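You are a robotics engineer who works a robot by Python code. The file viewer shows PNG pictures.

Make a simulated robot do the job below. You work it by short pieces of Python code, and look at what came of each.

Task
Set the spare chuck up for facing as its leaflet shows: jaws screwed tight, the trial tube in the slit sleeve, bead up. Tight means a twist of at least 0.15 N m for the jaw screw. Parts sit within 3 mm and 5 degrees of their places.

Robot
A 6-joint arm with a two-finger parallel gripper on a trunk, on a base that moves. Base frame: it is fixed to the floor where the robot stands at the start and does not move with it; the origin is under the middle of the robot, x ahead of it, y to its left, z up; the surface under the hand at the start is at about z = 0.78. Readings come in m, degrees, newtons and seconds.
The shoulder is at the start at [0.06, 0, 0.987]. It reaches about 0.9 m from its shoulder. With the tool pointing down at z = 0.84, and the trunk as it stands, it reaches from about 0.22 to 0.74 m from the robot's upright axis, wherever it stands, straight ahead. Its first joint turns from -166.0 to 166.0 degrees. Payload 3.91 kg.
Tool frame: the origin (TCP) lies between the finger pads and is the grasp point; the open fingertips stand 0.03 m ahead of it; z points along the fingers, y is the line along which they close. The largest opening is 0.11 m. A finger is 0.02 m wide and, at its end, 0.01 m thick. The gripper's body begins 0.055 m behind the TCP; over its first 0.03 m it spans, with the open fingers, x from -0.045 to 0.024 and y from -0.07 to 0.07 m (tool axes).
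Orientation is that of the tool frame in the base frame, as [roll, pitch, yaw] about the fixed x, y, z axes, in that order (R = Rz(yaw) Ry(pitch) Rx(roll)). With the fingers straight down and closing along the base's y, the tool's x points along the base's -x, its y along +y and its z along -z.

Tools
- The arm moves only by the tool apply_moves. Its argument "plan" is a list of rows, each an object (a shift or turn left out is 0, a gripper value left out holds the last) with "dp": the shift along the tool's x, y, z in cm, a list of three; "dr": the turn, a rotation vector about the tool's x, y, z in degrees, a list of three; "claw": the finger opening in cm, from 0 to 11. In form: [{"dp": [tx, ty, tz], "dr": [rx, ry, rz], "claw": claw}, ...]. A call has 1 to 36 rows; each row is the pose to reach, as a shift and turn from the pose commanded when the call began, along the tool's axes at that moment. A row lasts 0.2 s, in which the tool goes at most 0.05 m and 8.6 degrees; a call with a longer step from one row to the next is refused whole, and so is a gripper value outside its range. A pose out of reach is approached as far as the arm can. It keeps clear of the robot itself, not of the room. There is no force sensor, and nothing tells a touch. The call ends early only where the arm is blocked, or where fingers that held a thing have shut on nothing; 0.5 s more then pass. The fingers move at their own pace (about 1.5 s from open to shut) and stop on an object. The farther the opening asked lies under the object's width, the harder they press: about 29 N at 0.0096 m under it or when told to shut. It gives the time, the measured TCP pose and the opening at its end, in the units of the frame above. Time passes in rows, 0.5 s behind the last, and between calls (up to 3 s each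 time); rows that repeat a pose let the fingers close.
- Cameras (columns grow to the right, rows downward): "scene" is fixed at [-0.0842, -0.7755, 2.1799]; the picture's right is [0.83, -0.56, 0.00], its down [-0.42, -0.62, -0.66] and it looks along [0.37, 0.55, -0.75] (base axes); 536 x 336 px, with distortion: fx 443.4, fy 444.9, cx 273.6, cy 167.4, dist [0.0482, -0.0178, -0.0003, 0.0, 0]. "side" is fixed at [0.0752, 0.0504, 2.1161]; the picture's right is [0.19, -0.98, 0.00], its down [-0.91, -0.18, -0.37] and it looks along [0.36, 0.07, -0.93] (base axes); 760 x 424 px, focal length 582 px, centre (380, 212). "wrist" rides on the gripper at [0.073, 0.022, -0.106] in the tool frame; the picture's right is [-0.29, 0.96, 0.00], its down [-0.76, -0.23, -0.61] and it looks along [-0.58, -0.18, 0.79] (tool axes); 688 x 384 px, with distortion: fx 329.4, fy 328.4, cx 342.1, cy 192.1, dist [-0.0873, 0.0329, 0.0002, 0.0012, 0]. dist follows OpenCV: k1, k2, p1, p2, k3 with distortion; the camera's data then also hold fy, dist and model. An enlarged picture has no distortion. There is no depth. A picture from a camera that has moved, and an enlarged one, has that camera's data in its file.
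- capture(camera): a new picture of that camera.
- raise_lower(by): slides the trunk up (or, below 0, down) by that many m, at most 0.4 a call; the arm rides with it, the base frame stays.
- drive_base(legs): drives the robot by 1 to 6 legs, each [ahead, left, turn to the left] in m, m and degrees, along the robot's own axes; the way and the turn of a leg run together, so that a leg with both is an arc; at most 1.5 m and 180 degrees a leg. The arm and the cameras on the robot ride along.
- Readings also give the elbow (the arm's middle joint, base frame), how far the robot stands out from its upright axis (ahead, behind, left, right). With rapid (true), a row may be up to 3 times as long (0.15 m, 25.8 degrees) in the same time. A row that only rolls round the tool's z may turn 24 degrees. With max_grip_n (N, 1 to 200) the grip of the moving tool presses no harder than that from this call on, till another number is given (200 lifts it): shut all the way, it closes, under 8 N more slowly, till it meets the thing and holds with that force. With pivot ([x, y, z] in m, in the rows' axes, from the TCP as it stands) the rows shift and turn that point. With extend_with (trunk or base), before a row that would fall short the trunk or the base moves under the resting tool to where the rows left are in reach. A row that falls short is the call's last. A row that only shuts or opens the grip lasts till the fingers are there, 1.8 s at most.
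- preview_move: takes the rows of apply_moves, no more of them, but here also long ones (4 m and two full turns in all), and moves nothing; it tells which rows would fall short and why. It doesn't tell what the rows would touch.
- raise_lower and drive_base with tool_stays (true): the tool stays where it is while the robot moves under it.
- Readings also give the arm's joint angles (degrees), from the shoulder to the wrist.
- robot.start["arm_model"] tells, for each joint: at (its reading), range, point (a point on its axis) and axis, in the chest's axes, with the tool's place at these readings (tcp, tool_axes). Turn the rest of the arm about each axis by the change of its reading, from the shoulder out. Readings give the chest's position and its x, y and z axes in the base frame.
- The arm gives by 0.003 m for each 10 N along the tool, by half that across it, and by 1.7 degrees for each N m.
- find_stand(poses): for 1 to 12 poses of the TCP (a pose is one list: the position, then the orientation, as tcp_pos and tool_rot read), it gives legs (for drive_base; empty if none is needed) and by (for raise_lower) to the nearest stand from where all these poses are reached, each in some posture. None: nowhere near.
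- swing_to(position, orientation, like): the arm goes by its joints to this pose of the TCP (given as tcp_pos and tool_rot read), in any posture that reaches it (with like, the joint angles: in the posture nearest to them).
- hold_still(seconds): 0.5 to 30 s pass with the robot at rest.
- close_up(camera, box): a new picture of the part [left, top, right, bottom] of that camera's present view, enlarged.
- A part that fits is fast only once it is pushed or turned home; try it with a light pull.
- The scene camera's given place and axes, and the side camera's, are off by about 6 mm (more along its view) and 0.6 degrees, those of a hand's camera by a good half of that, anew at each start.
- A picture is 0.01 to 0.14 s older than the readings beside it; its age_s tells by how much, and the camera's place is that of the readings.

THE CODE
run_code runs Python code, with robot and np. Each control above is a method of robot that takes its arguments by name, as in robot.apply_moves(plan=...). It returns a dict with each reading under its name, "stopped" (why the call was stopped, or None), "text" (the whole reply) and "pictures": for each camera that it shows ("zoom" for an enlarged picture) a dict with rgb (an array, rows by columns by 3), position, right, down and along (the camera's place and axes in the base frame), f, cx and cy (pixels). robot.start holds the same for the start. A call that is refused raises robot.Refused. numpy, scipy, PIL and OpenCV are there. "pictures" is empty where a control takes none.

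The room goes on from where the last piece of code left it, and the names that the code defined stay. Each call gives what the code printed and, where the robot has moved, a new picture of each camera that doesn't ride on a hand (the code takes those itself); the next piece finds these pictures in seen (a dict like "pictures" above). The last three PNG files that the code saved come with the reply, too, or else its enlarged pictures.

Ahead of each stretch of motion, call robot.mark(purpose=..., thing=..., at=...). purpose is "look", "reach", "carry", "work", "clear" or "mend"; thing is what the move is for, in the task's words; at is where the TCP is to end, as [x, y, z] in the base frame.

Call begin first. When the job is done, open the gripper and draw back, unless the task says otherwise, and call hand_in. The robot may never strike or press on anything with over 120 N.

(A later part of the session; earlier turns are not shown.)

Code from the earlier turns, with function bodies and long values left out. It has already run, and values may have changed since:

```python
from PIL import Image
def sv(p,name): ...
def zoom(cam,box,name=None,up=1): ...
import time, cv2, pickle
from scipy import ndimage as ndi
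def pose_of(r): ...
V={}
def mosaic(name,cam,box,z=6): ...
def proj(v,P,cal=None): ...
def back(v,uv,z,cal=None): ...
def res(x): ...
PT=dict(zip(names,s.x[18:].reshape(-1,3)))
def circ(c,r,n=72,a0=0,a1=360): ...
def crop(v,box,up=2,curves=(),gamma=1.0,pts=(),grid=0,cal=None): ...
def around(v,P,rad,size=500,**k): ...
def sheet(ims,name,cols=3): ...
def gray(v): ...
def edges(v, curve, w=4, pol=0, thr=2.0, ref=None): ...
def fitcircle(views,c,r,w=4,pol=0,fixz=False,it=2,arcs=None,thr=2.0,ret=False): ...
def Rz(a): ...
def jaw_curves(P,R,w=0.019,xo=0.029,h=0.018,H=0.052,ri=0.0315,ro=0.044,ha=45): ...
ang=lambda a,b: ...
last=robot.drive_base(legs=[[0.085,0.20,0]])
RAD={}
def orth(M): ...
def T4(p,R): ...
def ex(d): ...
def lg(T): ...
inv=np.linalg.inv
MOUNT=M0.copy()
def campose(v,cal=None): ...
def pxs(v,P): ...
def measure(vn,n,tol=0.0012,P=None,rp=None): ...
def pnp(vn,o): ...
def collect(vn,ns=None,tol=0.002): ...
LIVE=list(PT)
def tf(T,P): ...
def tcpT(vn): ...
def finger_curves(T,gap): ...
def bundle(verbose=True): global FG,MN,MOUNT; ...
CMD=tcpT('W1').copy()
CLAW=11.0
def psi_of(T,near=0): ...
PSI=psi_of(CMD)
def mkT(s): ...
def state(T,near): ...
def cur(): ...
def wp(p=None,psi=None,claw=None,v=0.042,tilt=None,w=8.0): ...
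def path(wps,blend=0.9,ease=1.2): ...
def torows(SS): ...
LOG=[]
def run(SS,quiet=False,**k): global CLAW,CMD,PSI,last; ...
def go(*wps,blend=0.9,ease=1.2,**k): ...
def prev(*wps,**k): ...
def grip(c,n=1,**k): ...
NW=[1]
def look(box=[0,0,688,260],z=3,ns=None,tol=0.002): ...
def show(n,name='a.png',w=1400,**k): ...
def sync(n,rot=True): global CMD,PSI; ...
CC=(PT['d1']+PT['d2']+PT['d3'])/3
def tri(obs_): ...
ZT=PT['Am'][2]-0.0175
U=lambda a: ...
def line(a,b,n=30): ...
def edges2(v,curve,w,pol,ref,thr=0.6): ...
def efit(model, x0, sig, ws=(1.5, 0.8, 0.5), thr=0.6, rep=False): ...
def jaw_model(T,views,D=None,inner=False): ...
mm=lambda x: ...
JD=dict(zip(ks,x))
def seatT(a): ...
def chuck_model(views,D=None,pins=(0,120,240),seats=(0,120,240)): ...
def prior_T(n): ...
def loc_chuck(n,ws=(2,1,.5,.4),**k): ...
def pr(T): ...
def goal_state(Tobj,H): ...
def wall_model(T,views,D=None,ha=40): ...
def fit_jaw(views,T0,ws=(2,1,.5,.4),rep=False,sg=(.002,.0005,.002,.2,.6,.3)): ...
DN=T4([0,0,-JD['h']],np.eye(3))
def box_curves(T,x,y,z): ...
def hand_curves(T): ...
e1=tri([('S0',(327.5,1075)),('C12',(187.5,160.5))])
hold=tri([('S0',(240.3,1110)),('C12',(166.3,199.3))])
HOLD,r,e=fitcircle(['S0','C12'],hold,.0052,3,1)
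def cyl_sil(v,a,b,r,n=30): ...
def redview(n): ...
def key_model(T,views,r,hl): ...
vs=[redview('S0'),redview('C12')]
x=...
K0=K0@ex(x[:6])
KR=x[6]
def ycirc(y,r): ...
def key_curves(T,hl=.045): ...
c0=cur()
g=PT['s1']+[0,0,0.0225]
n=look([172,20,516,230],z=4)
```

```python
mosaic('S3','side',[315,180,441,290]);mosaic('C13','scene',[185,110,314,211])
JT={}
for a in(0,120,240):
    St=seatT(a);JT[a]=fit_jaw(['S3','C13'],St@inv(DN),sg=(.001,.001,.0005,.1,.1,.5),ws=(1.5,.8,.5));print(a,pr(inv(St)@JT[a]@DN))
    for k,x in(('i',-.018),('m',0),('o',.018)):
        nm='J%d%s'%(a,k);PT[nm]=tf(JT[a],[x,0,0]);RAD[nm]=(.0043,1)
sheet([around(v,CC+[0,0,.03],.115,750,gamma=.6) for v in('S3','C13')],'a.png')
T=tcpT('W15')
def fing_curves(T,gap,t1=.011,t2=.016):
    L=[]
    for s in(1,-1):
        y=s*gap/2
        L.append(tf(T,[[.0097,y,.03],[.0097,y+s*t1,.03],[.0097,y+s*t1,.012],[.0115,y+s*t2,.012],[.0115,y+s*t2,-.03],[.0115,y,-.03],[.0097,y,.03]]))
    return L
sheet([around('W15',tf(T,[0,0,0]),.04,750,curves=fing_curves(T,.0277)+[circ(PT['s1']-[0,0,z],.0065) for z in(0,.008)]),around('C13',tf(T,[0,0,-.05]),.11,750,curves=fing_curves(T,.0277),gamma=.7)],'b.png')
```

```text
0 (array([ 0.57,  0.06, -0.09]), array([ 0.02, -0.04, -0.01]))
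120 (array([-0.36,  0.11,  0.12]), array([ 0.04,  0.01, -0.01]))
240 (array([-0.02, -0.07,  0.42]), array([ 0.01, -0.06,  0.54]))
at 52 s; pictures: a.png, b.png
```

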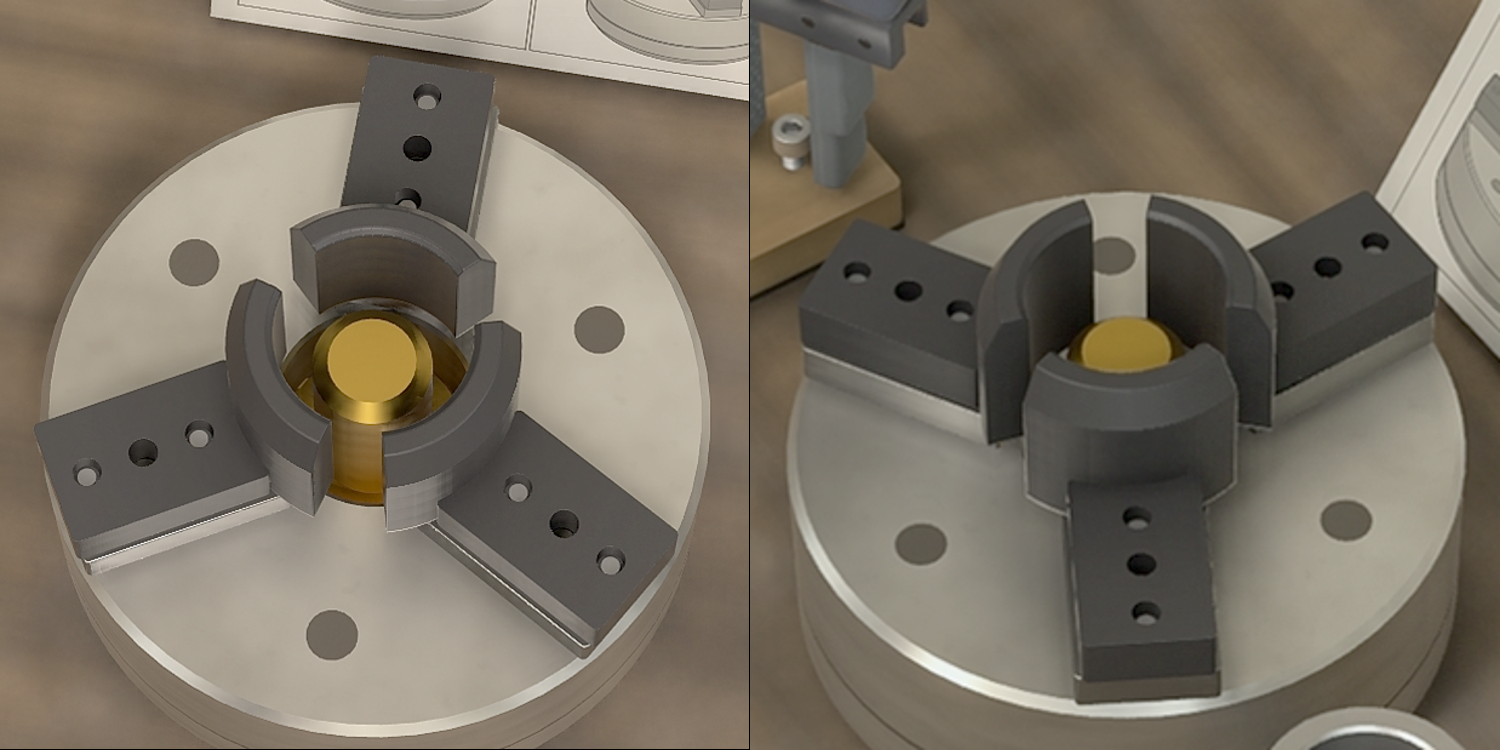

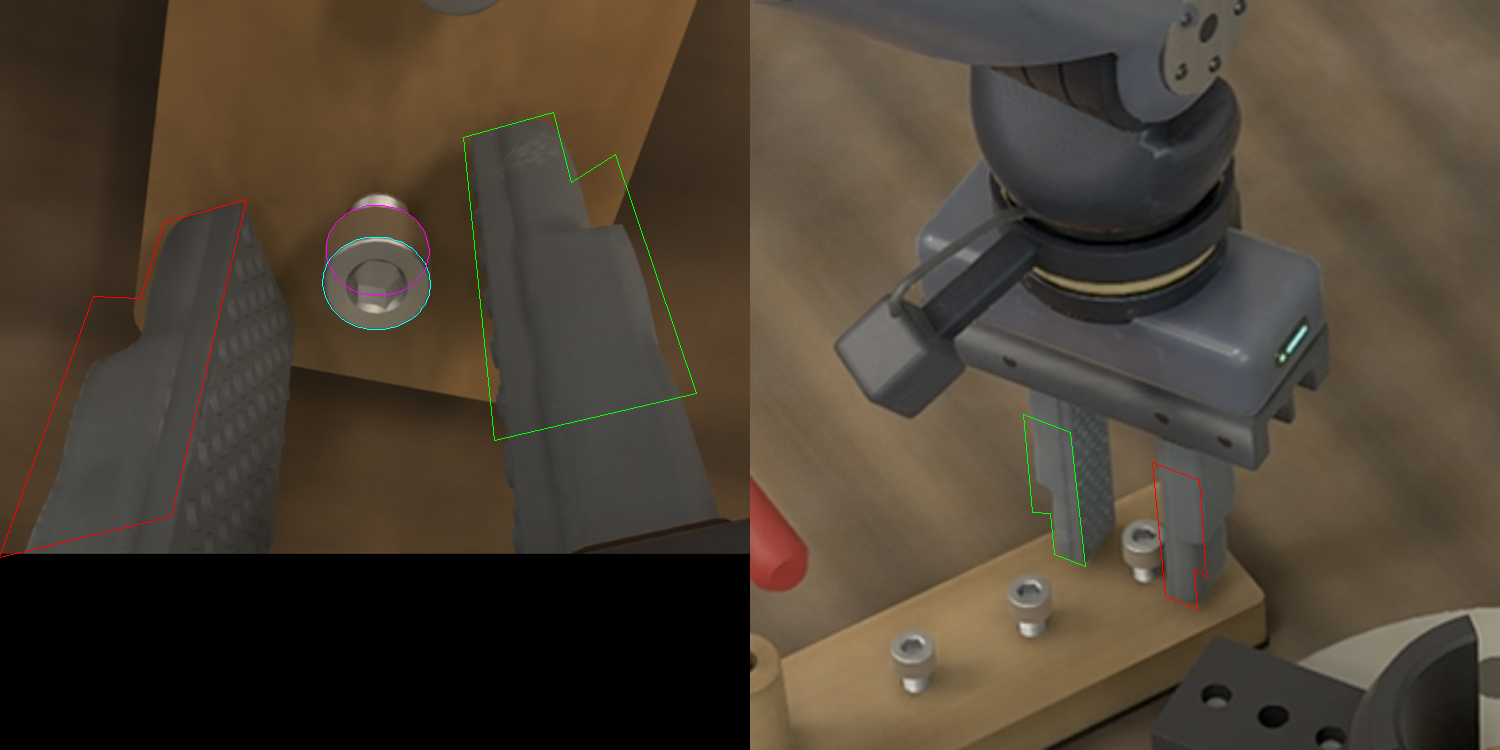

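```python
sync('W15')
g=PT['s1']+[0,0,0.022]
go(wp(g,30,2.0,v=0.004,tilt=[-.1,0.05]),ease=0.6);grip(0)
LIVE.remove('s1');LIVE+=[k for k in PT if k[0]=='J']
HP={a:(JT[a][:3,3]+seatT(a)[:3,3]+[0,0,JD['h']])/2 for a in JT};ZJ=np.mean([JT[a][2,3] for a in JT]);print(HP,ZJ)
h=HP[240];hov=np.array([h[0],h[1],0.953])
robot.mark(purpose='carry',thing='jaw screw',at=[float(h[0]),float(h[1]),0.93])
go(wp(g+[0,0,.04],v=0.018),wp([g[0],g[1]-0.03,0.99],40),wp([h[0],h[1],1.01],60.75,tilt=[0,0]),wp(hov,v=0.016))
def installed_model(views): 
    L=[]
    for a in JT: L+=jaw_model(JT[a],views)+wall_model(JT[a],views)
    return L
def loc(n,ws=(2,1,.5,.4)):
    v=V[n];T0=prior_T(n);v['T']=T0@MOUNT
    Mdl=chuck_model([n],pins=(),seats=())+installed_model([n])
    def m(x):
        v['T']=T0@ex(x)@MOUNT;return Mdl
    x,sd=efit(m,np.zeros(6),[.0006]*3+[np.radians(.07)]*3,ws);m(x)
    s=state(tcpT(n),v['cmd'][3]);print(n,'loc dx',np.round(x[:3]*1e3,2),np.round(np.degrees(x[3:]),2),'vis',s,'vis-cmd',np.round((s-v['cmd'])*[1e3,1e3,1e3,1,1,1],2))
def look2(box=[100,0,580,230],z=4):
    NW[0]+=1;n='W%d'%NW[0];v=mosaic(n,'wrist',box,z);v['cmd']=cur();loc(n);return n
n=look2();show(n,gamma=.8)
mosaic('C14','scene',[225,155,314,211]);around('C14',h+[0,0,.02],.04,700,gamma=.7).save('b.png')
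```

```text
1 rows t 52.4 cmd [ 0.4956  0.344   0.839  30.     -0.1     0.05  ] read-cmd [-0.75 -0.03  0.67  0.3   0.01 -0.1 ] gap 0.0193 q [-22.7, 32.4, 0.0, 104.4, 0.0, 43.2, -8.0] chest z 0.9863
1 rows t 53.0 cmd [ 0.4956  0.344   0.839  30.     -0.1     0.05  ] read-cmd [-0.85 -0.23  1.17  0.3   0.01 -0.1 ] gap 0.0119 q [-22.7, 32.3, 0.0, 104.4, 0.0, 43.3, -7.9] chest z 0.9863
{0: array([0.5736, 0.1432, 0.8896]), 120: array([0.4601, 0.2065, 0.8897]), 240: array([0.4617, 0.0768, 0.8898])} 0.8897793794387389
16 rows t 56.5 cmd [ 0.4617  0.0768  0.953  60.75    0.     -0.    ] read-cmd [-0.19 -2.1  -0.6  -0.05  0.37  0.25] gap 0.0119 q [21.1, 14.3, 0.0, 104.8, 0.2, 61.2, -82.1] chest z 0.9869
W16 loc dx [-1.03 -0.63 -0.53] [ 0.06  0.   -0.04] vis [ 0.4628  0.0762  0.9524 60.7631  0.2604  0.1338] vis-cmd [ 1.1  -0.56 -0.64  0.01  0.26  0.13]
at 57 s; pictures: scene, side, a.png, b.png
```

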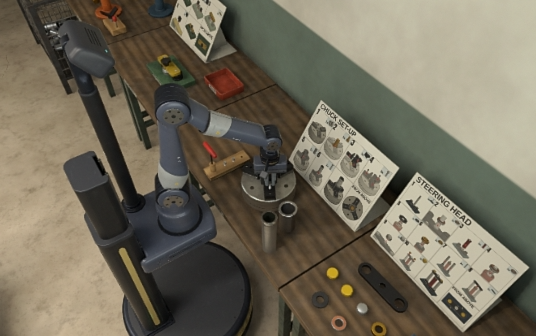

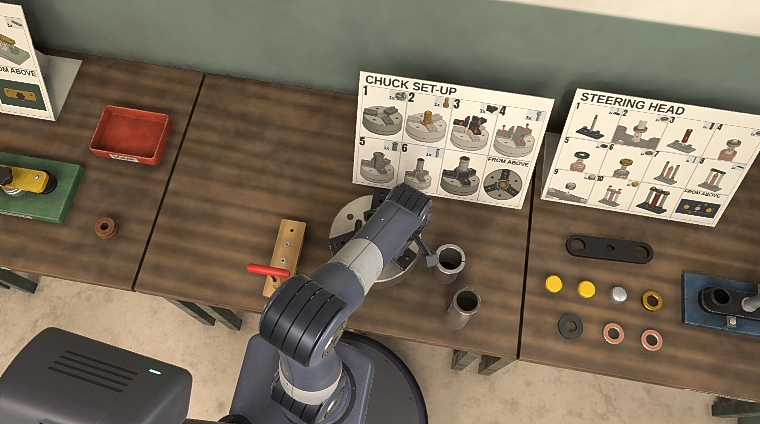

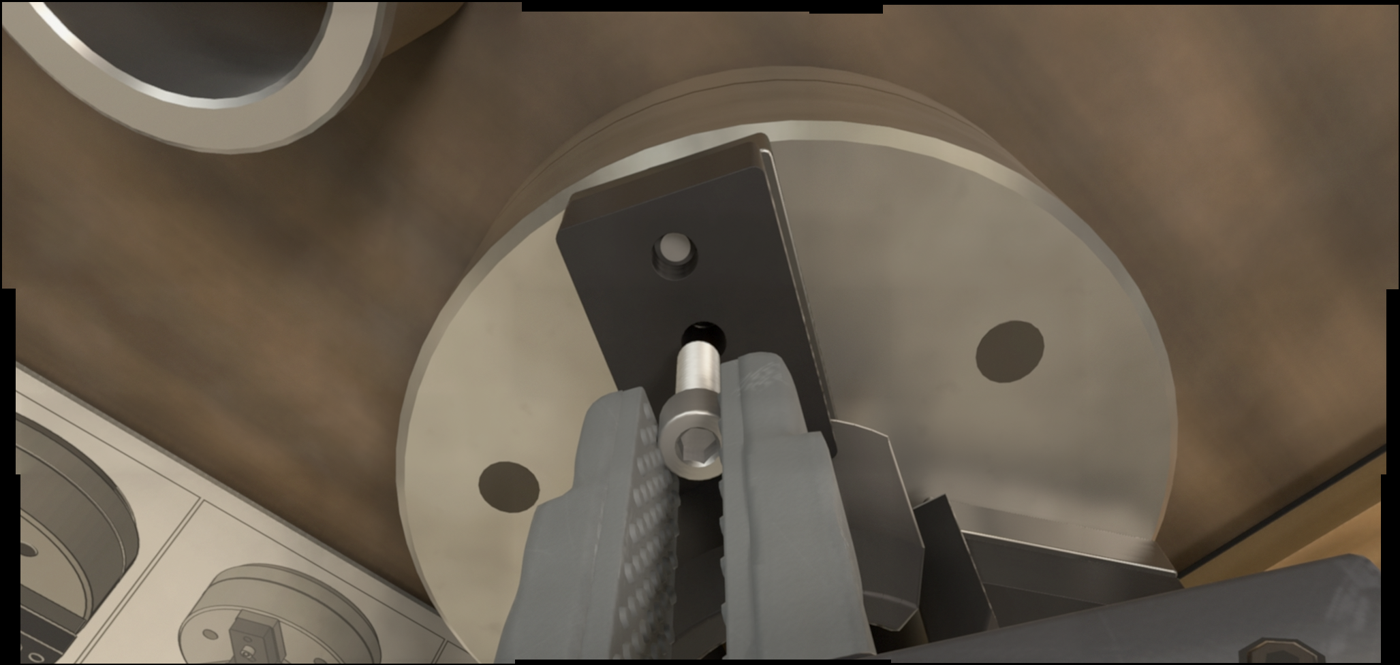

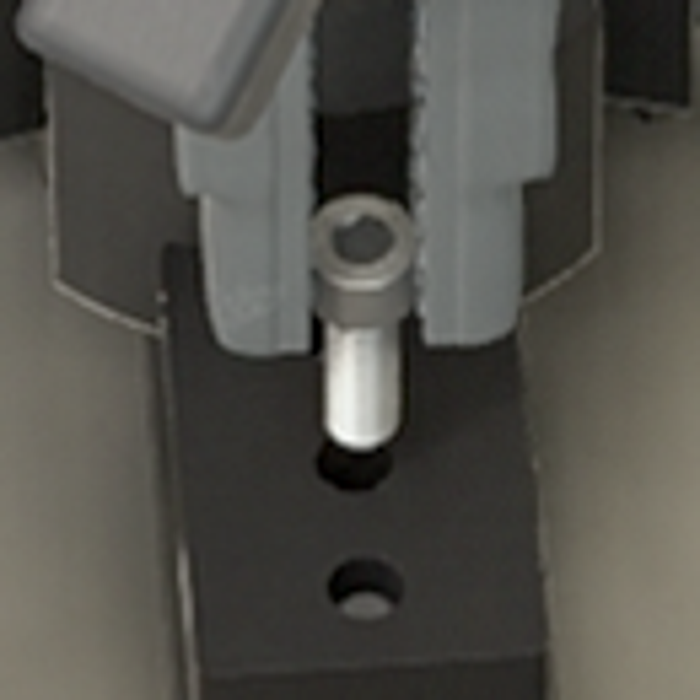

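```python
print(fitcircle(['W15'],PT['s1'],.0036,4,0,True),fitcircle(['W15'],PT['s2'],.0036,4,0,True))
SD=dict(rh=.0065,rm=.00362,hh=.008,rs=.004,L=.027)
def near_arc(v,T,z,r,half=80,n=40,far=False):
    o=tf(inv(T),campose(V[v])[0]);a=np.degrees(np.arctan2(o[1],o[0]))+(180 if far else 0)
    return (v,tf(T,circ([0,0,z],r,n,a-half,a+half)),0,tf(T,[0,0,z]))
def screw_model(T,views,L=None,shank=True):
    L_=[];L=L or SD['L']
    for v in views:
        L_+=[(v,tf(T,circ([0,0,0],SD['rm'],40,0,351)),0,T[:3,3]),near_arc(v,T,-.0004,.0064,far=True),near_arc(v,T,-SD['hh'],SD['rh'])]
        if shank: L_+=cyl_sil(v,tf(T,[0,0,-.017]),tf(T,[0,0,-.008-L+.003]),SD['rs'],20)+[near_arc(v,T,-.008-L+.0008,SD['rs'],70,30)]
    return L_
GS=T4([0,0,.022],np.diag([1.,-1,-1]))
def fit_screw(views,T0,sg=(.001,.0005,.0006,.5,1),fitL=False,shank=True,ws=(1.2,.6,.3),rep=False):
    x,sd=efit(lambda x:screw_model(T0@ex(np.r_[x[:5],0]),views,SD['L']+x[5],shank),np.zeros(6),[*sg[:3],*np.radians(sg[3:]),.003 if fitL else 1e-5],ws,rep=rep)
    if fitL: SD['L']+=x[5];print('L',SD['L'],sd)
    return T0@ex(np.r_[x[:5],0])
TS=fit_screw([n,'C14'],tcpT(n)@GS,fitL=True,rep=True)
tip=tf(TS,[0,0,-.008-SD['L']]);print('in hand',pr(inv(GS)@inv(tcpT(n))@TS),'tip-hole',(tip-h)*1e3)
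sheet([around(v,tf(TS,[0,0,-.018]),.022,750,curves=[m[1] for m in screw_model(TS,[v])+jaw_model(JT[240],[v])],gamma=.7) for v in(n,'C14')],'a.png')
```

```text
(array([0.4959, 0.3441, 0.817 ]), np.float64(0.0037105774311012047), np.float64(0.047798436303455975)) (array([0.4556, 0.3438, 0.817 ]), np.float64(0.0037705515572034674), np.float64(0.01634476313833221))
inl [(20, -0.9), (17, -0.4), (27, -0.3), (17, 0.1), (19, -0.1), (30, 0.0), (36, 0.1), (33, -0.3), (30, -0.3), (20, 0.2), (20, -0.2), (30, 0.1)]
L 0.025481635692094745 [0.0002 0.0001 0.0003 0.0028 0.0071 0.0004]
in hand (array([ 0.77, -0.19,  0.66]), array([ 0.26,  0.32, -0.  ])) tip-hole [ 0.654  -0.7996  7.698 ]
at 57 s; pictures: a.png
```

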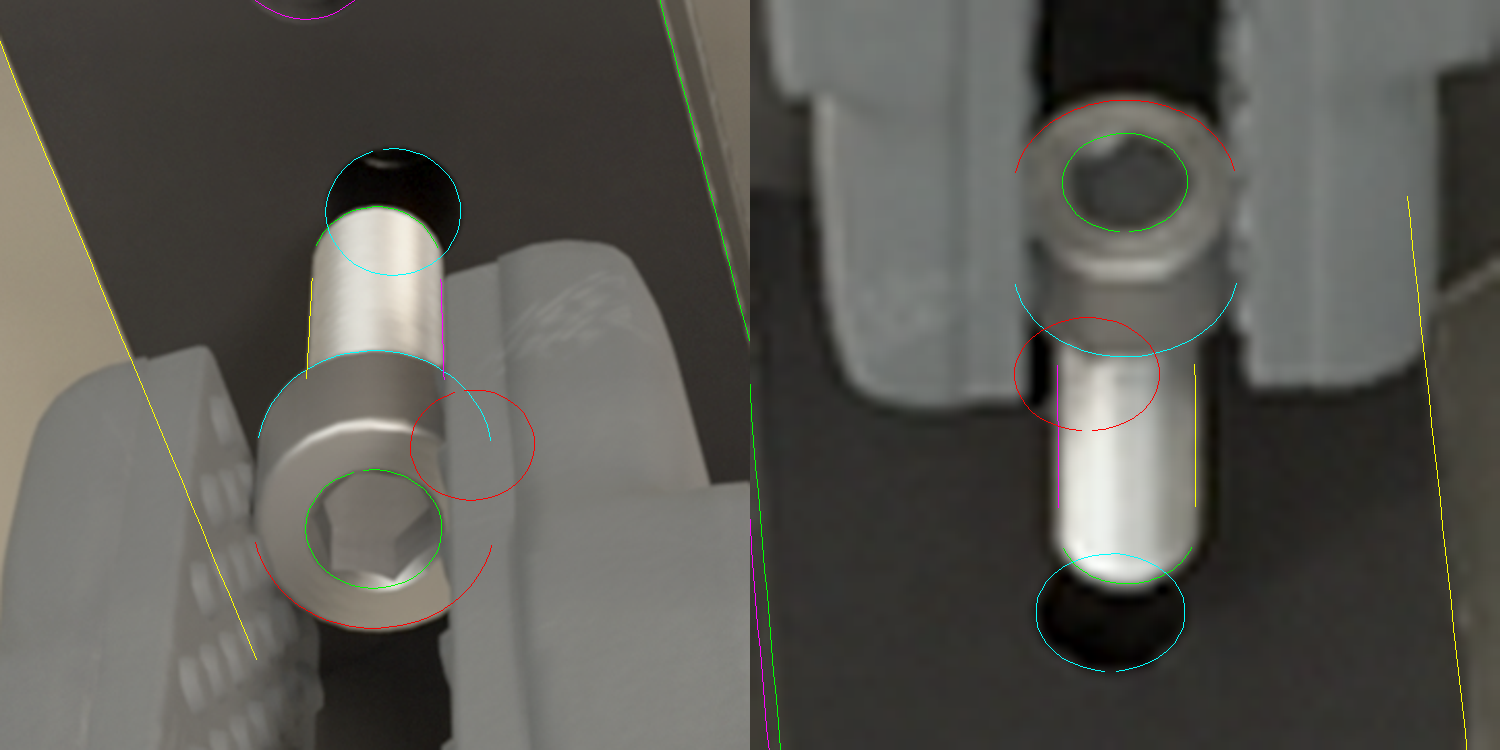

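```python
SD['rm']=.00375
HS=inv(tcpT(n))@TS
sync(n);c0=cur();d=(h-tip)*[1,1,0]
go(wp(c0[:3]+d-[0,0,.005],v=0.004),wp(c0[:3]+d-[0,0,.011],v=0.004),blend=.4,ease=.8)
n=look2([172,0,516,200])
TS=fit_screw([n],tcpT(n)@HS,shank=False);tip=tf(TS,[0,0,-.008-SD['L']]);print('in hand',pr(inv(HS)@inv(tcpT(n))@TS),'tip-hole',(tip-h)*1e3)
around(n,tf(TS,[0,0,-.018]),.022,600,gamma=.7).save('a.png')
```

```text
4 rows t 57.6 cmd [ 0.4621  0.077   0.9414 60.7631  0.2604  0.1338] read-cmd [ 0.06 -0.05  0.44 -0.06  0.11  0.12] gap 0.0119 q [21.0, 15.3, 0.0, 105.8, 0.2, 59.1, -82.0] chest z 0.9869
W17 loc dx [ 0.07 -0.24  0.37] [ 0.03  0.02 -0.04] vis [ 0.4628  0.077   0.9414 60.7408  0.2682  0.1526] vis-cmd [ 0.66 -0.06  0.02 -0.02  0.01  0.02]
in hand (array([ 0.12, -0.14,  0.33]), array([ 0.21, -0.44, -0.  ])) tip-hole [ 0.4388 -0.3712 -2.9541]
at 58 s; pictures: scene, side, a.png
```

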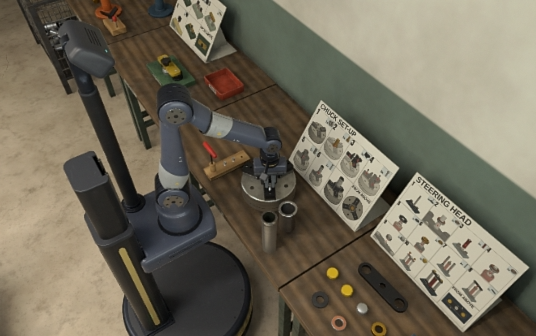

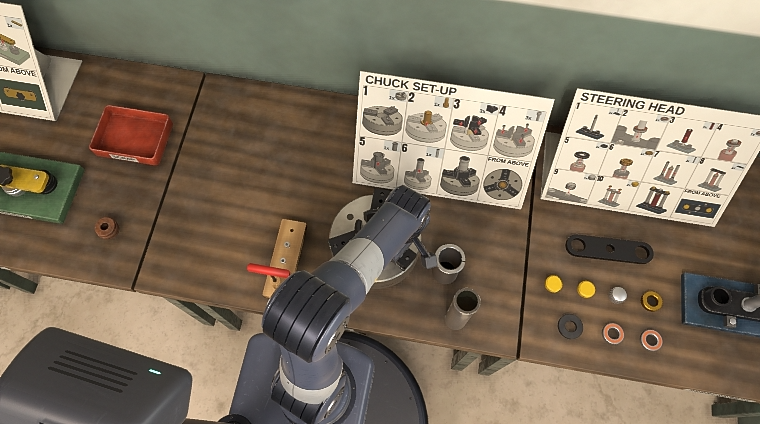

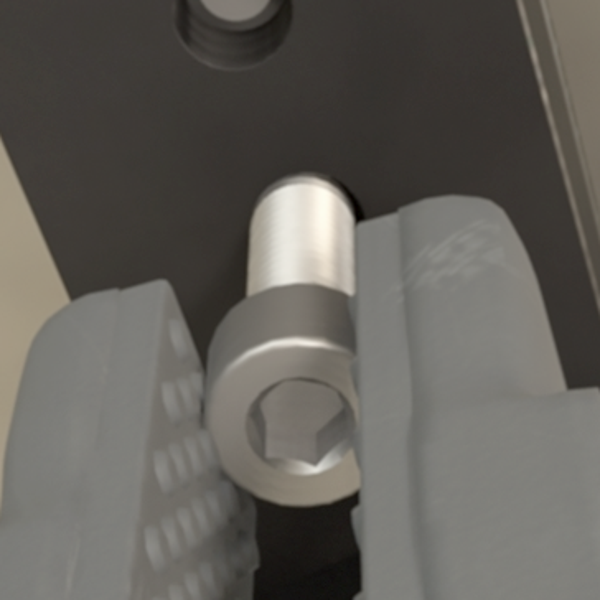

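```python
c0=cur()
go(wp([c0[0]-.0004,c0[1]+.0002,0.9235],v=0.006,tilt=[0.1,0.05]),ease=.8)
n=look2([172,0,516,200])
def screw_now(n,h,T0=None,views=None):
    TS=fit_screw(views or [n],T0 if T0 is not None else tcpT(n)@HS,shank=False,sg=(.001,.0005,.001,.4,.5))
    print('in hand',pr(inv(GS)@inv(tcpT(n))@TS),'head top - hole',(TS[:3,3]-h)*1e3);return TS
TS=screw_now(n,h)
mosaic('C15','scene',[225,155,314,211])
sheet([around(v,tf(TS,[0,0,-.008]),.022,600,gamma=.7) for v in(n,'C15')],'a.png')
```

```text
4 rows t 58.6 cmd [ 0.4617  0.0772  0.9235 60.7631  0.1     0.05  ] read-cmd [-1.14 -0.65  2.6  -0.06  0.27  0.2 ] gap 0.0116 q [21.1, 17.0, 0.0, 107.1, 0.2, 56.2, -82.1] chest z 0.9871
W18 loc dx [ 0.25 -0.35 -0.81] [ 0.07  0.04 -0.03] vis [ 0.4619  0.0769  0.9262 60.7014  0.2562  0.0991] vis-cmd [ 0.21 -0.37  2.65 -0.06  0.16  0.05]
in hand (array([ 0.95, -0.27,  1.06]), array([ 0.46, -0.03, -0.  ])) head top - hole [-0.4878 -0.5317 15.3658]
at 59 s; pictures: scene, side, a.png
```

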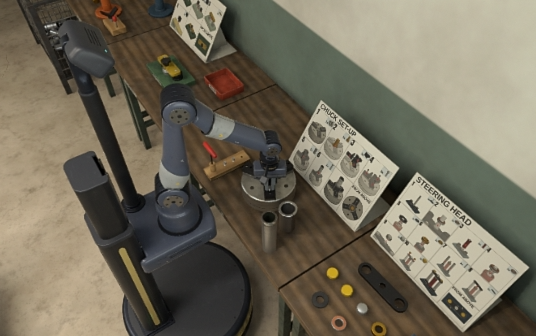

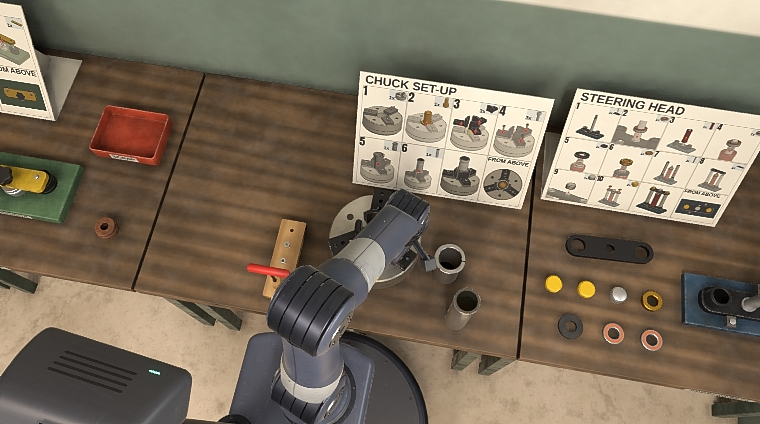

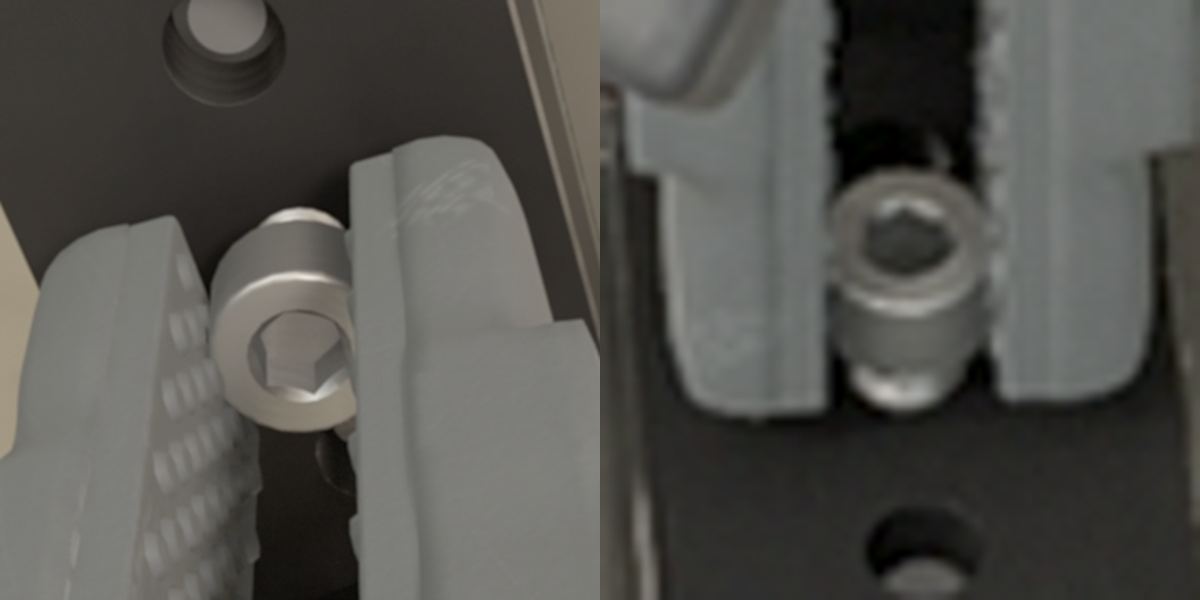

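```python
def raw(rows,quiet=False,**k):
    # rows: (dx,dy,dz [m, tool axes], roll deg, claw or None)
    global CMD,PSI,CLAW,last
    pl=[]
    for r in rows:
        d=dict(dp=[float(x*100) for x in r[:3]],dr=[0.,0.,float(r[3])])
        if r[4] is not None: d['claw']=float(r[4])
        pl.append(d)
    last=robot.apply_moves(plan=pl,**k)
    r=rows[-1];CMD=CMD@ex(np.r_[r[:3],0,0,np.radians(r[3])]);PSI=state(CMD,PSI-r[3])[3]
    for r in rows:
        if r[4] is not None: CLAW=float(r[4])
    s=state(T4(*pose_of(last)),PSI);LOG.append((cur(),s))
    if last['stopped']: print('STOPPED',last['text'])
    if not quiet: print(len(rows),'rows t',last['clock'],'cmd',cur(),'read-cmd',np.round((s-cur())*[1e3,1e3,1e3,1,1,1],2),'gap',last['finger_gap'],'q7',last['joint angles'][6])
    return last
def ramp(deg,step=23.):
    N=max(1,int(np.ceil(abs(deg)/step+0.9)));w=np.ones(N)
    if N>2: w[0]=w[-1]=0.55
    return np.cumsum(w)/w.sum()
def spin_rows(deg,dz=0,step=23.,base=(0,0,0,0)):
    return [(base[0],base[1],base[2]+dz*u,base[3]+deg*u,None) for u in ramp(deg,step)]
robot.mark(purpose='work',thing='jaw screw',at=[float(h[0]),float(h[1]),0.921])
raw(spin_rows(246))
n=look2([100,0,580,200]);TS=screw_now(n,h)
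mosaic('C16','scene',[225,155,314,211])
sheet([around(v,tf(TS,[0,0,-.008]),.022,600,gamma=.7) for v in(n,'C16')],'a.png');show(n,'b.png',w=1000,gamma=.7)
```

```text
12 rows t 61.5 cmd [   0.4617    0.0772    0.9235 -185.2369    0.1       0.05  ] read-cmd [ 0.26 -0.15  2.3   0.04 -0.1  -0.05] gap 0.0118 q7 163.9
W19 loc dx [-0.18  0.81 -0.16] [ 0.11 -0.08 -0.02] vis [   0.4613    0.0767    0.9252 -185.1649    0.1851    0.1161] vis-cmd [-0.49 -0.55  1.68  0.07  0.09  0.07]
in hand (array([ 1.01, -0.37,  1.16]), array([ 0.23, -0.15, -0.  ])) head top - hole [ 0.4888 -0.4991 14.4969]
at 61 s; pictures: scene, side, a.png, b.png
```

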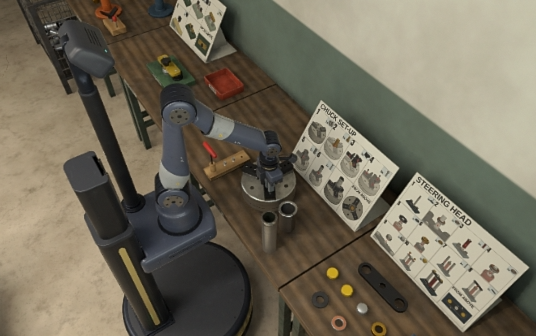

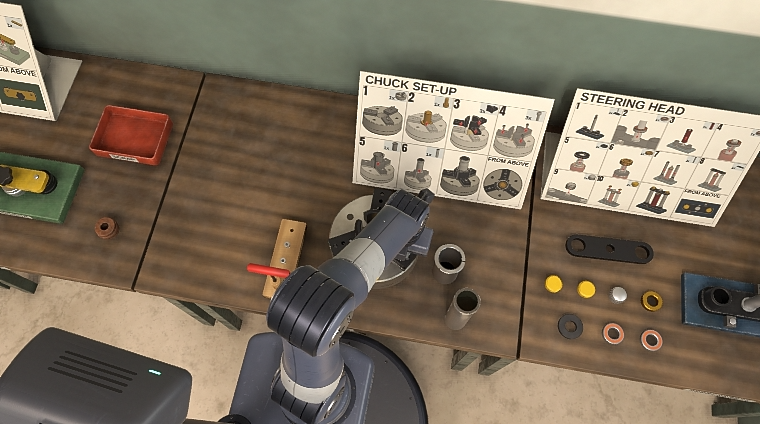

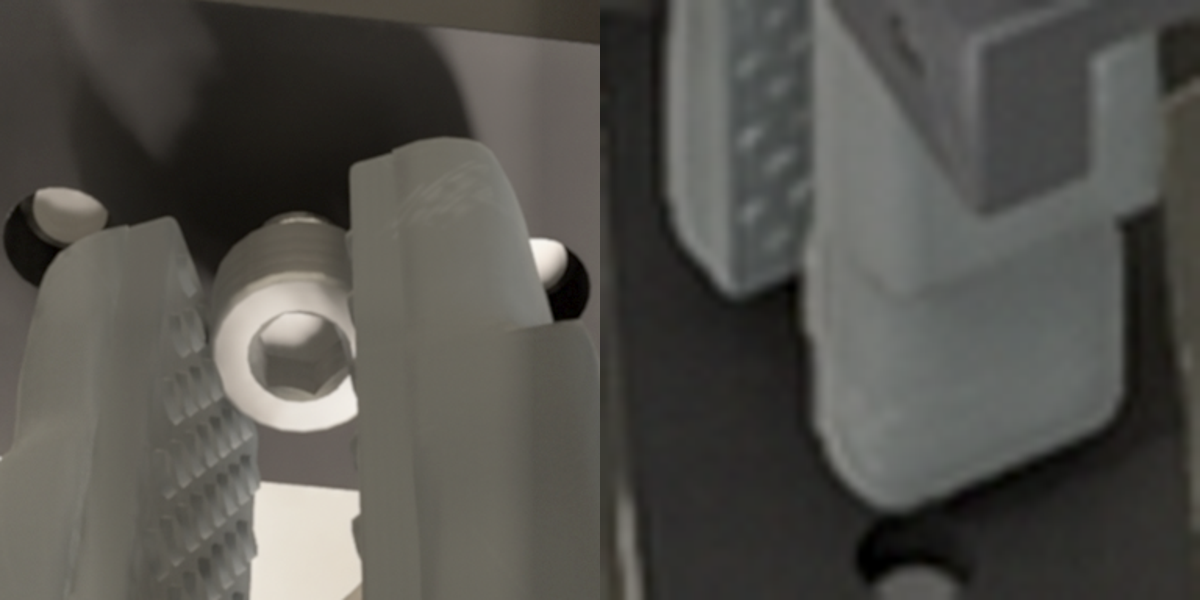

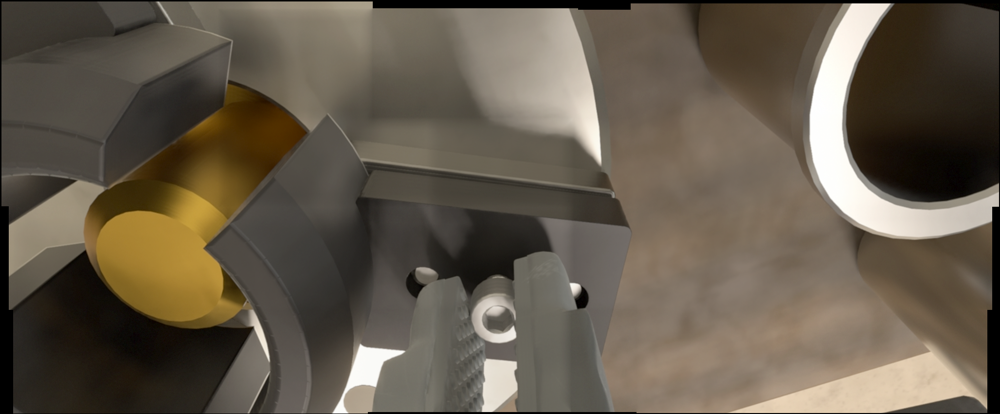

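```python
def stroke(h,zgrip,deg=328,off=(0,0,0),quiet=True,back_to=-164):
    # open, wind back while re-centring, close, turn clockwise following the pitch
    q7=last['joint angles'][6]
    d=tf(inv(CMD),np.array([h[0],h[1],zgrip])-np.array(off))
    bk=back_to-q7
    rows=[(0,0,0,0,1.9)]+[(*(d*min(1,u*3)),bk*u,1.9) for u in ramp(bk)]+[(*d,bk,0.0)]
    rows+=[(*r[:4],0.0) for r in spin_rows(deg,deg/360*.00125,base=(*d,bk))]
    return raw(rows,quiet)
try:
    stroke(h,0.9265,off=(-.0002,-.0004,0),quiet=False)
except robot.Refused as e: print('refused',e)
else:
    n=look2([100,0,580,200]);TS=screw_now(n,h,tcpT(n)@T4([0,0,.0235],GS[:3,:3]))
    around(n,tf(TS,[0,0,-.008]),.022,600,gamma=.7).save('a.png')
```

```text
34 rows t 69.5 cmd [   0.4619    0.0772    0.9254 -185.3369    0.1       0.05  ] read-cmd [-0.69 -1.3  -0.26  0.14 -0.01 -0.16] gap 0.0123 q7 163.8
W20 loc dx [ 0.19 -0.15 -0.21] [ 0.1  -0.18  0.06] vis [   0.4618    0.0767    0.9252 -185.3344    0.2224    0.0012] vis-cmd [-0.1  -0.5  -0.12  0.    0.12 -0.05]
in hand (array([ 0.16, -0.29, -0.54]), array([-0.08, -0.25,  0.  ])) head top - hole [ 0.2303 -0.3131 12.8609]
at 69 s; pictures: scene, side, a.png
```

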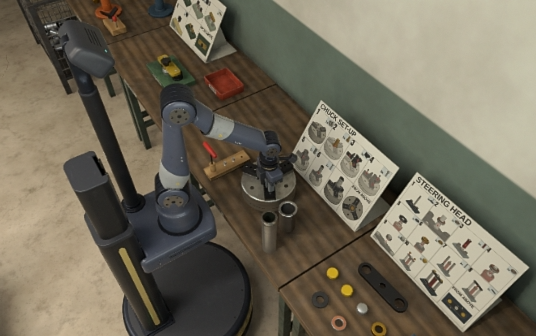

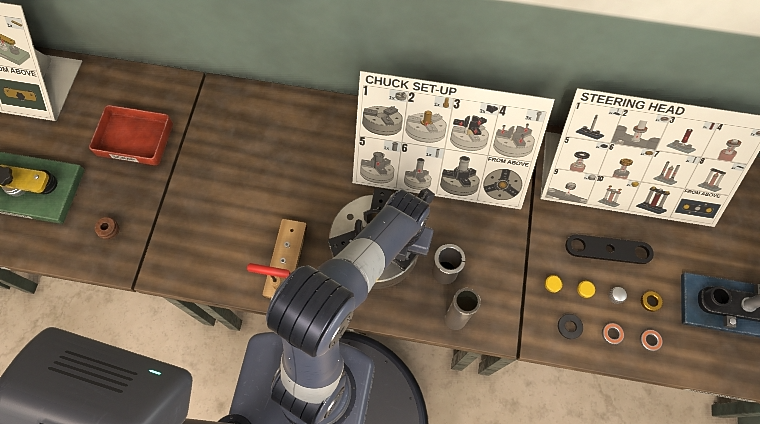

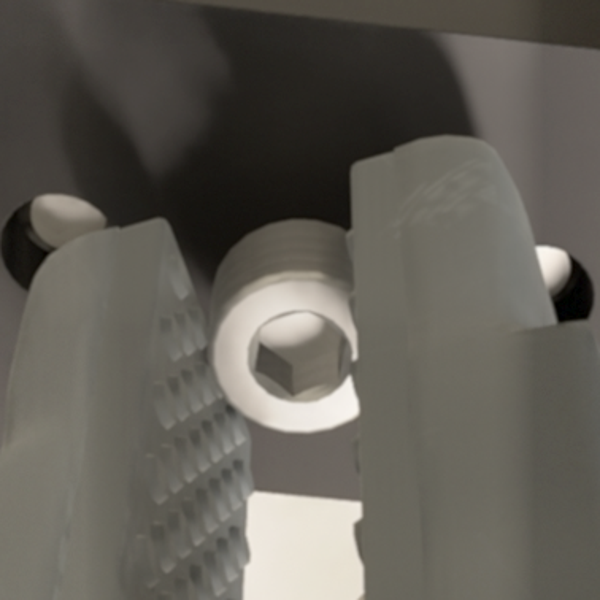

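```python
def head_fit(views,h,z0,sg=(.00012,.00012,.002,.1,.1),ws=(1.2,.6,.3)):
    return fit_screw(views,T4([h[0],h[1],z0],np.eye(3)),sg=sg,shank=False,ws=ws)[:3,3]
def rect(vn,P,half=.007,N=300):
    g=np.linspace(-half,half,N);X,Y=np.meshgrid(g,-g);uv=proj(vn,np.stack([P[0]+X,P[1]+Y,P[2]+0*X],-1)).astype(np.float32)
    return Image.fromarray(cv2.remap(V[vn]['rgb'],uv[...,0],uv[...,1],cv2.INTER_CUBIC))
def hex_lines(vn,P,a,rc=.0036):
    o=campose(V[vn])[0];far=ang(P,o);L=[]
    for k in range(6):
        th=a+60*k;d=(th-far+180)%360-180
        if abs(d)<62: L.append(line(P+rc*U(th)-[0,0,.0006],P+rc*U(th)-[0,0,.0035],12))
        d=(th+30-far+180)%360-180
        if abs(d)<62:
            t=np.linspace(-26,26,14);r=rc*.866/np.cos(np.radians(t));L.append(P+np.stack([r*np.cos(np.radians(th+30+t)),r*np.sin(np.radians(th+30+t)),-(.00375-r)],-1))
            L.append(line(P+rc*U(th)-[0,0,DEP],P+rc*U(th+60)-[0,0,DEP],14)[1:-1])
    return L
DEP=.0048
def hex_angle(vn,P):
    v=V[vn];g=np.log(gray(v)+8);sc=[];A=np.arange(0,60,.5)
    for a in A:
        s=[]
        for c in hex_lines(vn,P,a):
            uv=proj(v,c);t=np.gradient(uv,axis=0);nn=np.stack([t[:,1],-t[:,0]],-1);nn/=np.linalg.norm(nn,axis=1)[:,None]
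            f=lambda q: ndi.map_coordinates(g,[q[:,1],q[:,0]],order=1)
            s.append(np.sqrt(np.abs(f(uv+nn)-f(uv-nn))).mean())
        sc.append(np.mean(s))
    sc=ndi.gaussian_filter1d(sc,2,mode='wrap');return A[np.argmax(sc)]
def hexpic(vn,P,a,size=400): return around(vn,P,.0075,size,curves=hex_lines(vn,P,a),gamma=.8)
ims=[]
for vn,z in(('W18',.0143),('W19',.0135),('W20',.0124)):
    P=head_fit([vn],h,h[2]+z);a=hex_angle(vn,P);print(vn,(P-h)*1e3,a);ims.append(hexpic(vn,P,a))
for k in range(3):
    stroke(h,max(P[2]+.0232,ZJ+.0327),off=(-.0002,-.0004,0),quiet=False)
    n=look2([100,0,580,200]);P=head_fit([n],h,P[2]-.00114);a=hex_angle(n,P);print(n,(P-h)*1e3,a);ims.append(hexpic(n,P,a))
sheet(ims,'a.png')
```

```text
W18 [-0.0399 -0.1194 14.3444] 1.0
W19 [-0.0376 -0.1694 13.5071] 55.5
W20 [-0.0088 -0.1597 12.3701] 27.0
34 rows t 77.7 cmd [   0.4619    0.0772    0.9243 -185.5369    0.1       0.05  ] read-cmd [ 0.21 -0.    0.33  0.04  0.1  -0.07] gap 0.0116 q7 164.0
W21 loc dx [0.25 0.68 0.09] [ 0.1  -0.19  0.11] vis [   0.4619    0.0766    0.924  -185.6338    0.3597    0.1725] vis-cmd [-0.03 -0.56 -0.25 -0.1   0.26  0.12]
W21 [-0.0039 -0.1746 11.1393] 0.0
34 rows t 85.7 cmd [   0.4619    0.0772    0.923  -185.5369    0.1       0.05  ] read-cmd [ 0.01 -0.5  -0.24  0.14  0.1  -0.07] gap 0.0121 q7 163.9
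W22 loc dx [ 0.33  0.28 -0.03] [ 0.11 -0.24  0.02] vis [   0.4616    0.0767    0.9227 -185.42      0.3188    0.1516] vis-cmd [-0.27 -0.54 -0.36  0.12  0.22  0.1 ]
W22 [-0.0081 -0.1718 10.1746] 39.0
34 rows t 93.7 cmd [   0.4619    0.0772    0.9221 -185.6369    0.1       0.05  ] read-cmd [-0.19  1.3  -0.58  0.14  0.21  0.02] gap 0.0118 q7 163.9
W23 loc dx [0.8  0.72 0.21] [ 0.06 -0.22 -0.01] vis [   0.4619    0.0766    0.9218 -185.5492    0.4435    0.2934] vis-cmd [ 0.01 -0.59 -0.3   0.09  0.34  0.24]
W23 [-0.0266 -0.1673  9.1471] 7.5
at 94 s; pictures: scene, side, a.png
```

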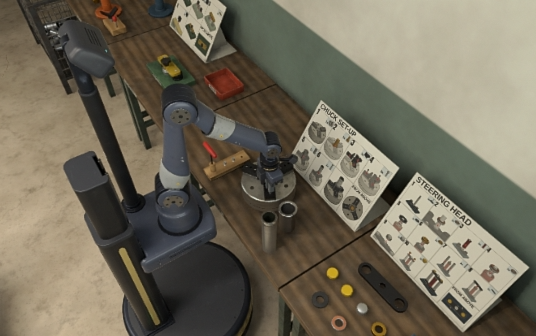

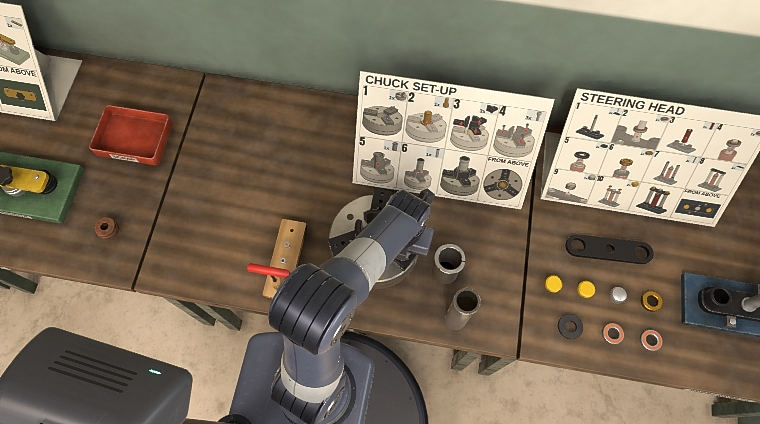

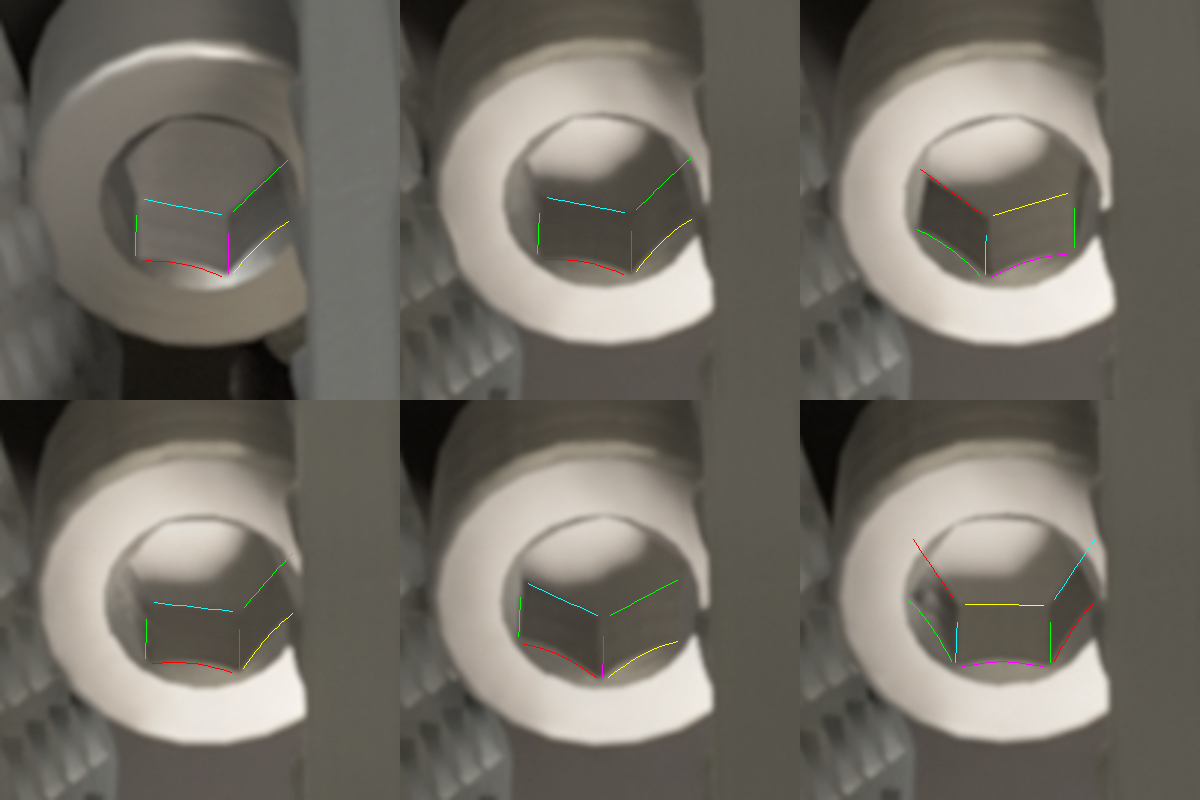

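```python
stroke(h,ZJ+.0327,deg=310,off=(-.0002,-.0004,0),quiet=False)
n=look2([100,0,580,200]);P=head_fit([n],h,P[2]-.0009);a=hex_angle(n,P);print(n,(P-h)*1e3,a,'free turning would give',(7.5-310)%60)
mosaic('C17','scene',[225,155,314,211])
sheet([hexpic(n,P,a,500),around(n,P,.022,500,gamma=.7),around('C17',P,.03,500,gamma=.7)],'a.png')
print(last['text'])
```

```text
33 rows t 101.6 cmd [   0.4619    0.0772    0.9214 -167.7369    0.1       0.05  ] read-cmd [-0.49  0.2  -0.7   0.34 -0.14  0.15] gap 0.0119 q7 146.3
W24 loc dx [0.84 0.48 0.14] [-0.09 -0.04  0.04] vis [   0.4618    0.077     0.9214 -167.4555   -0.1448    0.193 ] vis-cmd [-0.08 -0.21 -0.01  0.28 -0.24  0.14]
W24 [ 0.0368 -0.0127  8.1523] 54.0 free turning would give 57.5
clock: 101.6
tcp_pos: [0.4614, 0.0774, 0.9207]
tool_rot: [180.0, 0.2, 12.6]
finger_gap: 0.0119
joint angles: [21.0, 17.3, 0.0, 107.5, -0.1, 55.1, 146.3]
elbow: [0.2214, 0.1702, 1.3415]
joints allow a turn about the tool's z of: [20.0, -310.0]
trunk travel left (down, up): [-0.427, 0.163]
robot x, y, heading: [0.0849, 0.1971, -0.3]
stands out: [0.478, 0.296, 0.296, 0.296]
chest position: [0.0854, 0.1995, 0.9869]
chest axes: [[1.0, -0.0033, -0.0003], [0.0033, 1.0, -0.0002], [0.0003, 0.0002, 1.0]]
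at 102 s; pictures: scene, side, a.png
```

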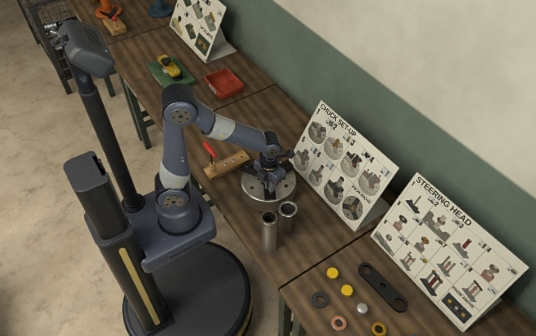

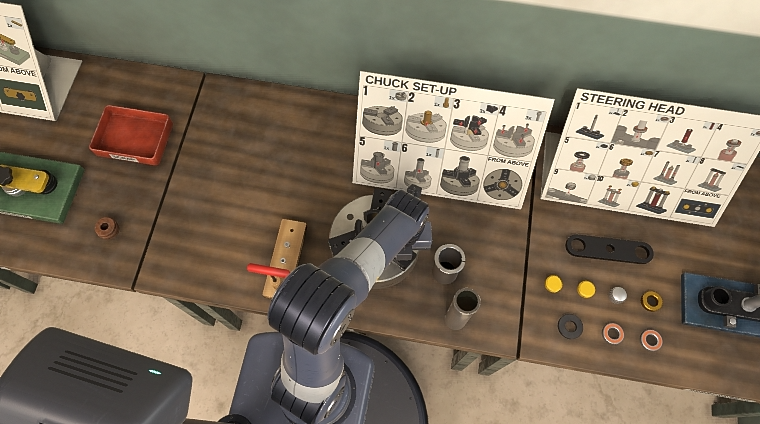

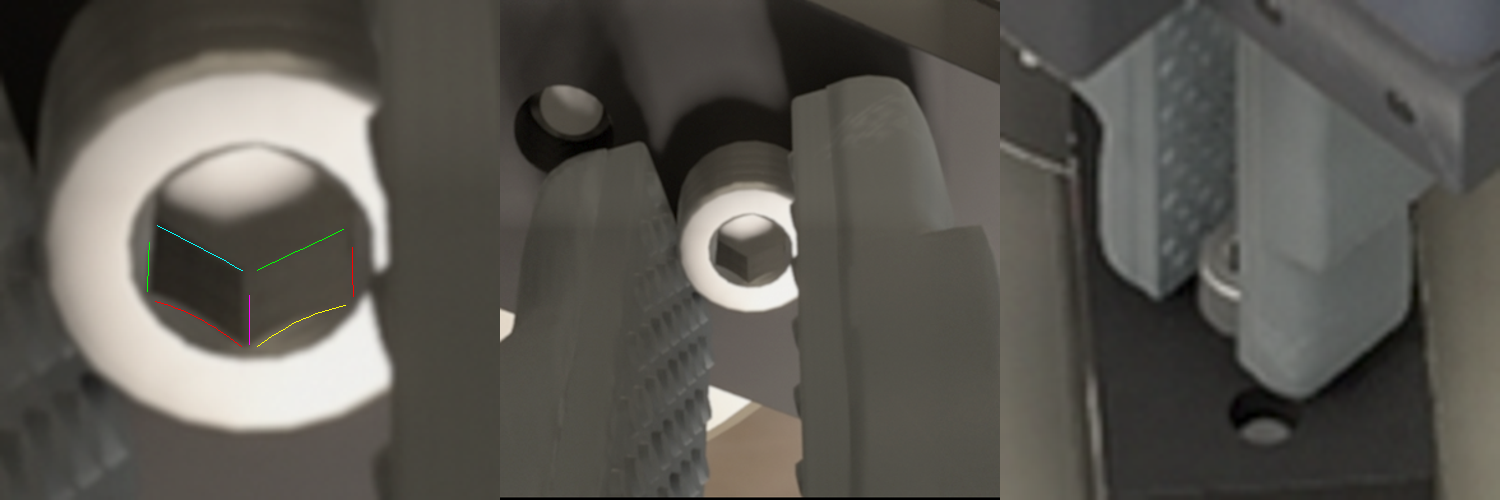

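```python
HEX={240:a};HEAD={240:P.copy()}
c0=cur()
robot.mark(purpose='clear',thing='jaw screw',at=[float(c0[0]),float(c0[1]),0.985])
grip(1.9)
g=PT['s2']+[0,0,0.0235]
robot.mark(purpose='reach',thing='jaw screw',at=list(map(float,g)))
go(wp([c0[0],c0[1],0.985],c0[3]+24,1.9,v=0.025,tilt=[0,0]),wp([g[0],g[1]-0.04,0.985],-55,2.6),wp([g[0],g[1],0.90],-30),wp(g+[0,0,.003],None,2.6,v=0.018))
n=look([172,0,516,200],z=4,ns=['s2','s3','hold']);show(n,gamma=.8,w=900)
print(tf(inv(tcpT(n)),PT['s2']))
```

```text
1 rows t 102.1 cmd [   0.4619    0.0772    0.9214 -167.7369    0.1       0.05  ] read-cmd [-0.09  0.4  -1.    0.24 -0.12  0.05] gap 0.0188 q [21.0, 17.4, 0.0, 107.6, 0.0, 55.1, 146.4] chest z 0.9869
22 rows t 106.9 cmd [  0.4555   0.3437   0.8435 -30.       0.      -0.    ] read-cmd [-0.03 -0.05  0.47  0.1   0.26 -0.15] gap 0.0251 q [-25.1, 27.7, 0.0, 111.6, 0.3, 40.4, 54.5] chest z 0.9869
W25 ['s2', 's3'] vis [  0.4548   0.3434   0.8429 -29.8827   0.2101  -0.2261] vis-cmd [-0.74 -0.39 -0.66  0.12  0.21 -0.23]
[-0.0004  0.0006  0.0258]
at 107 s; pictures: scene, side, a.png
```

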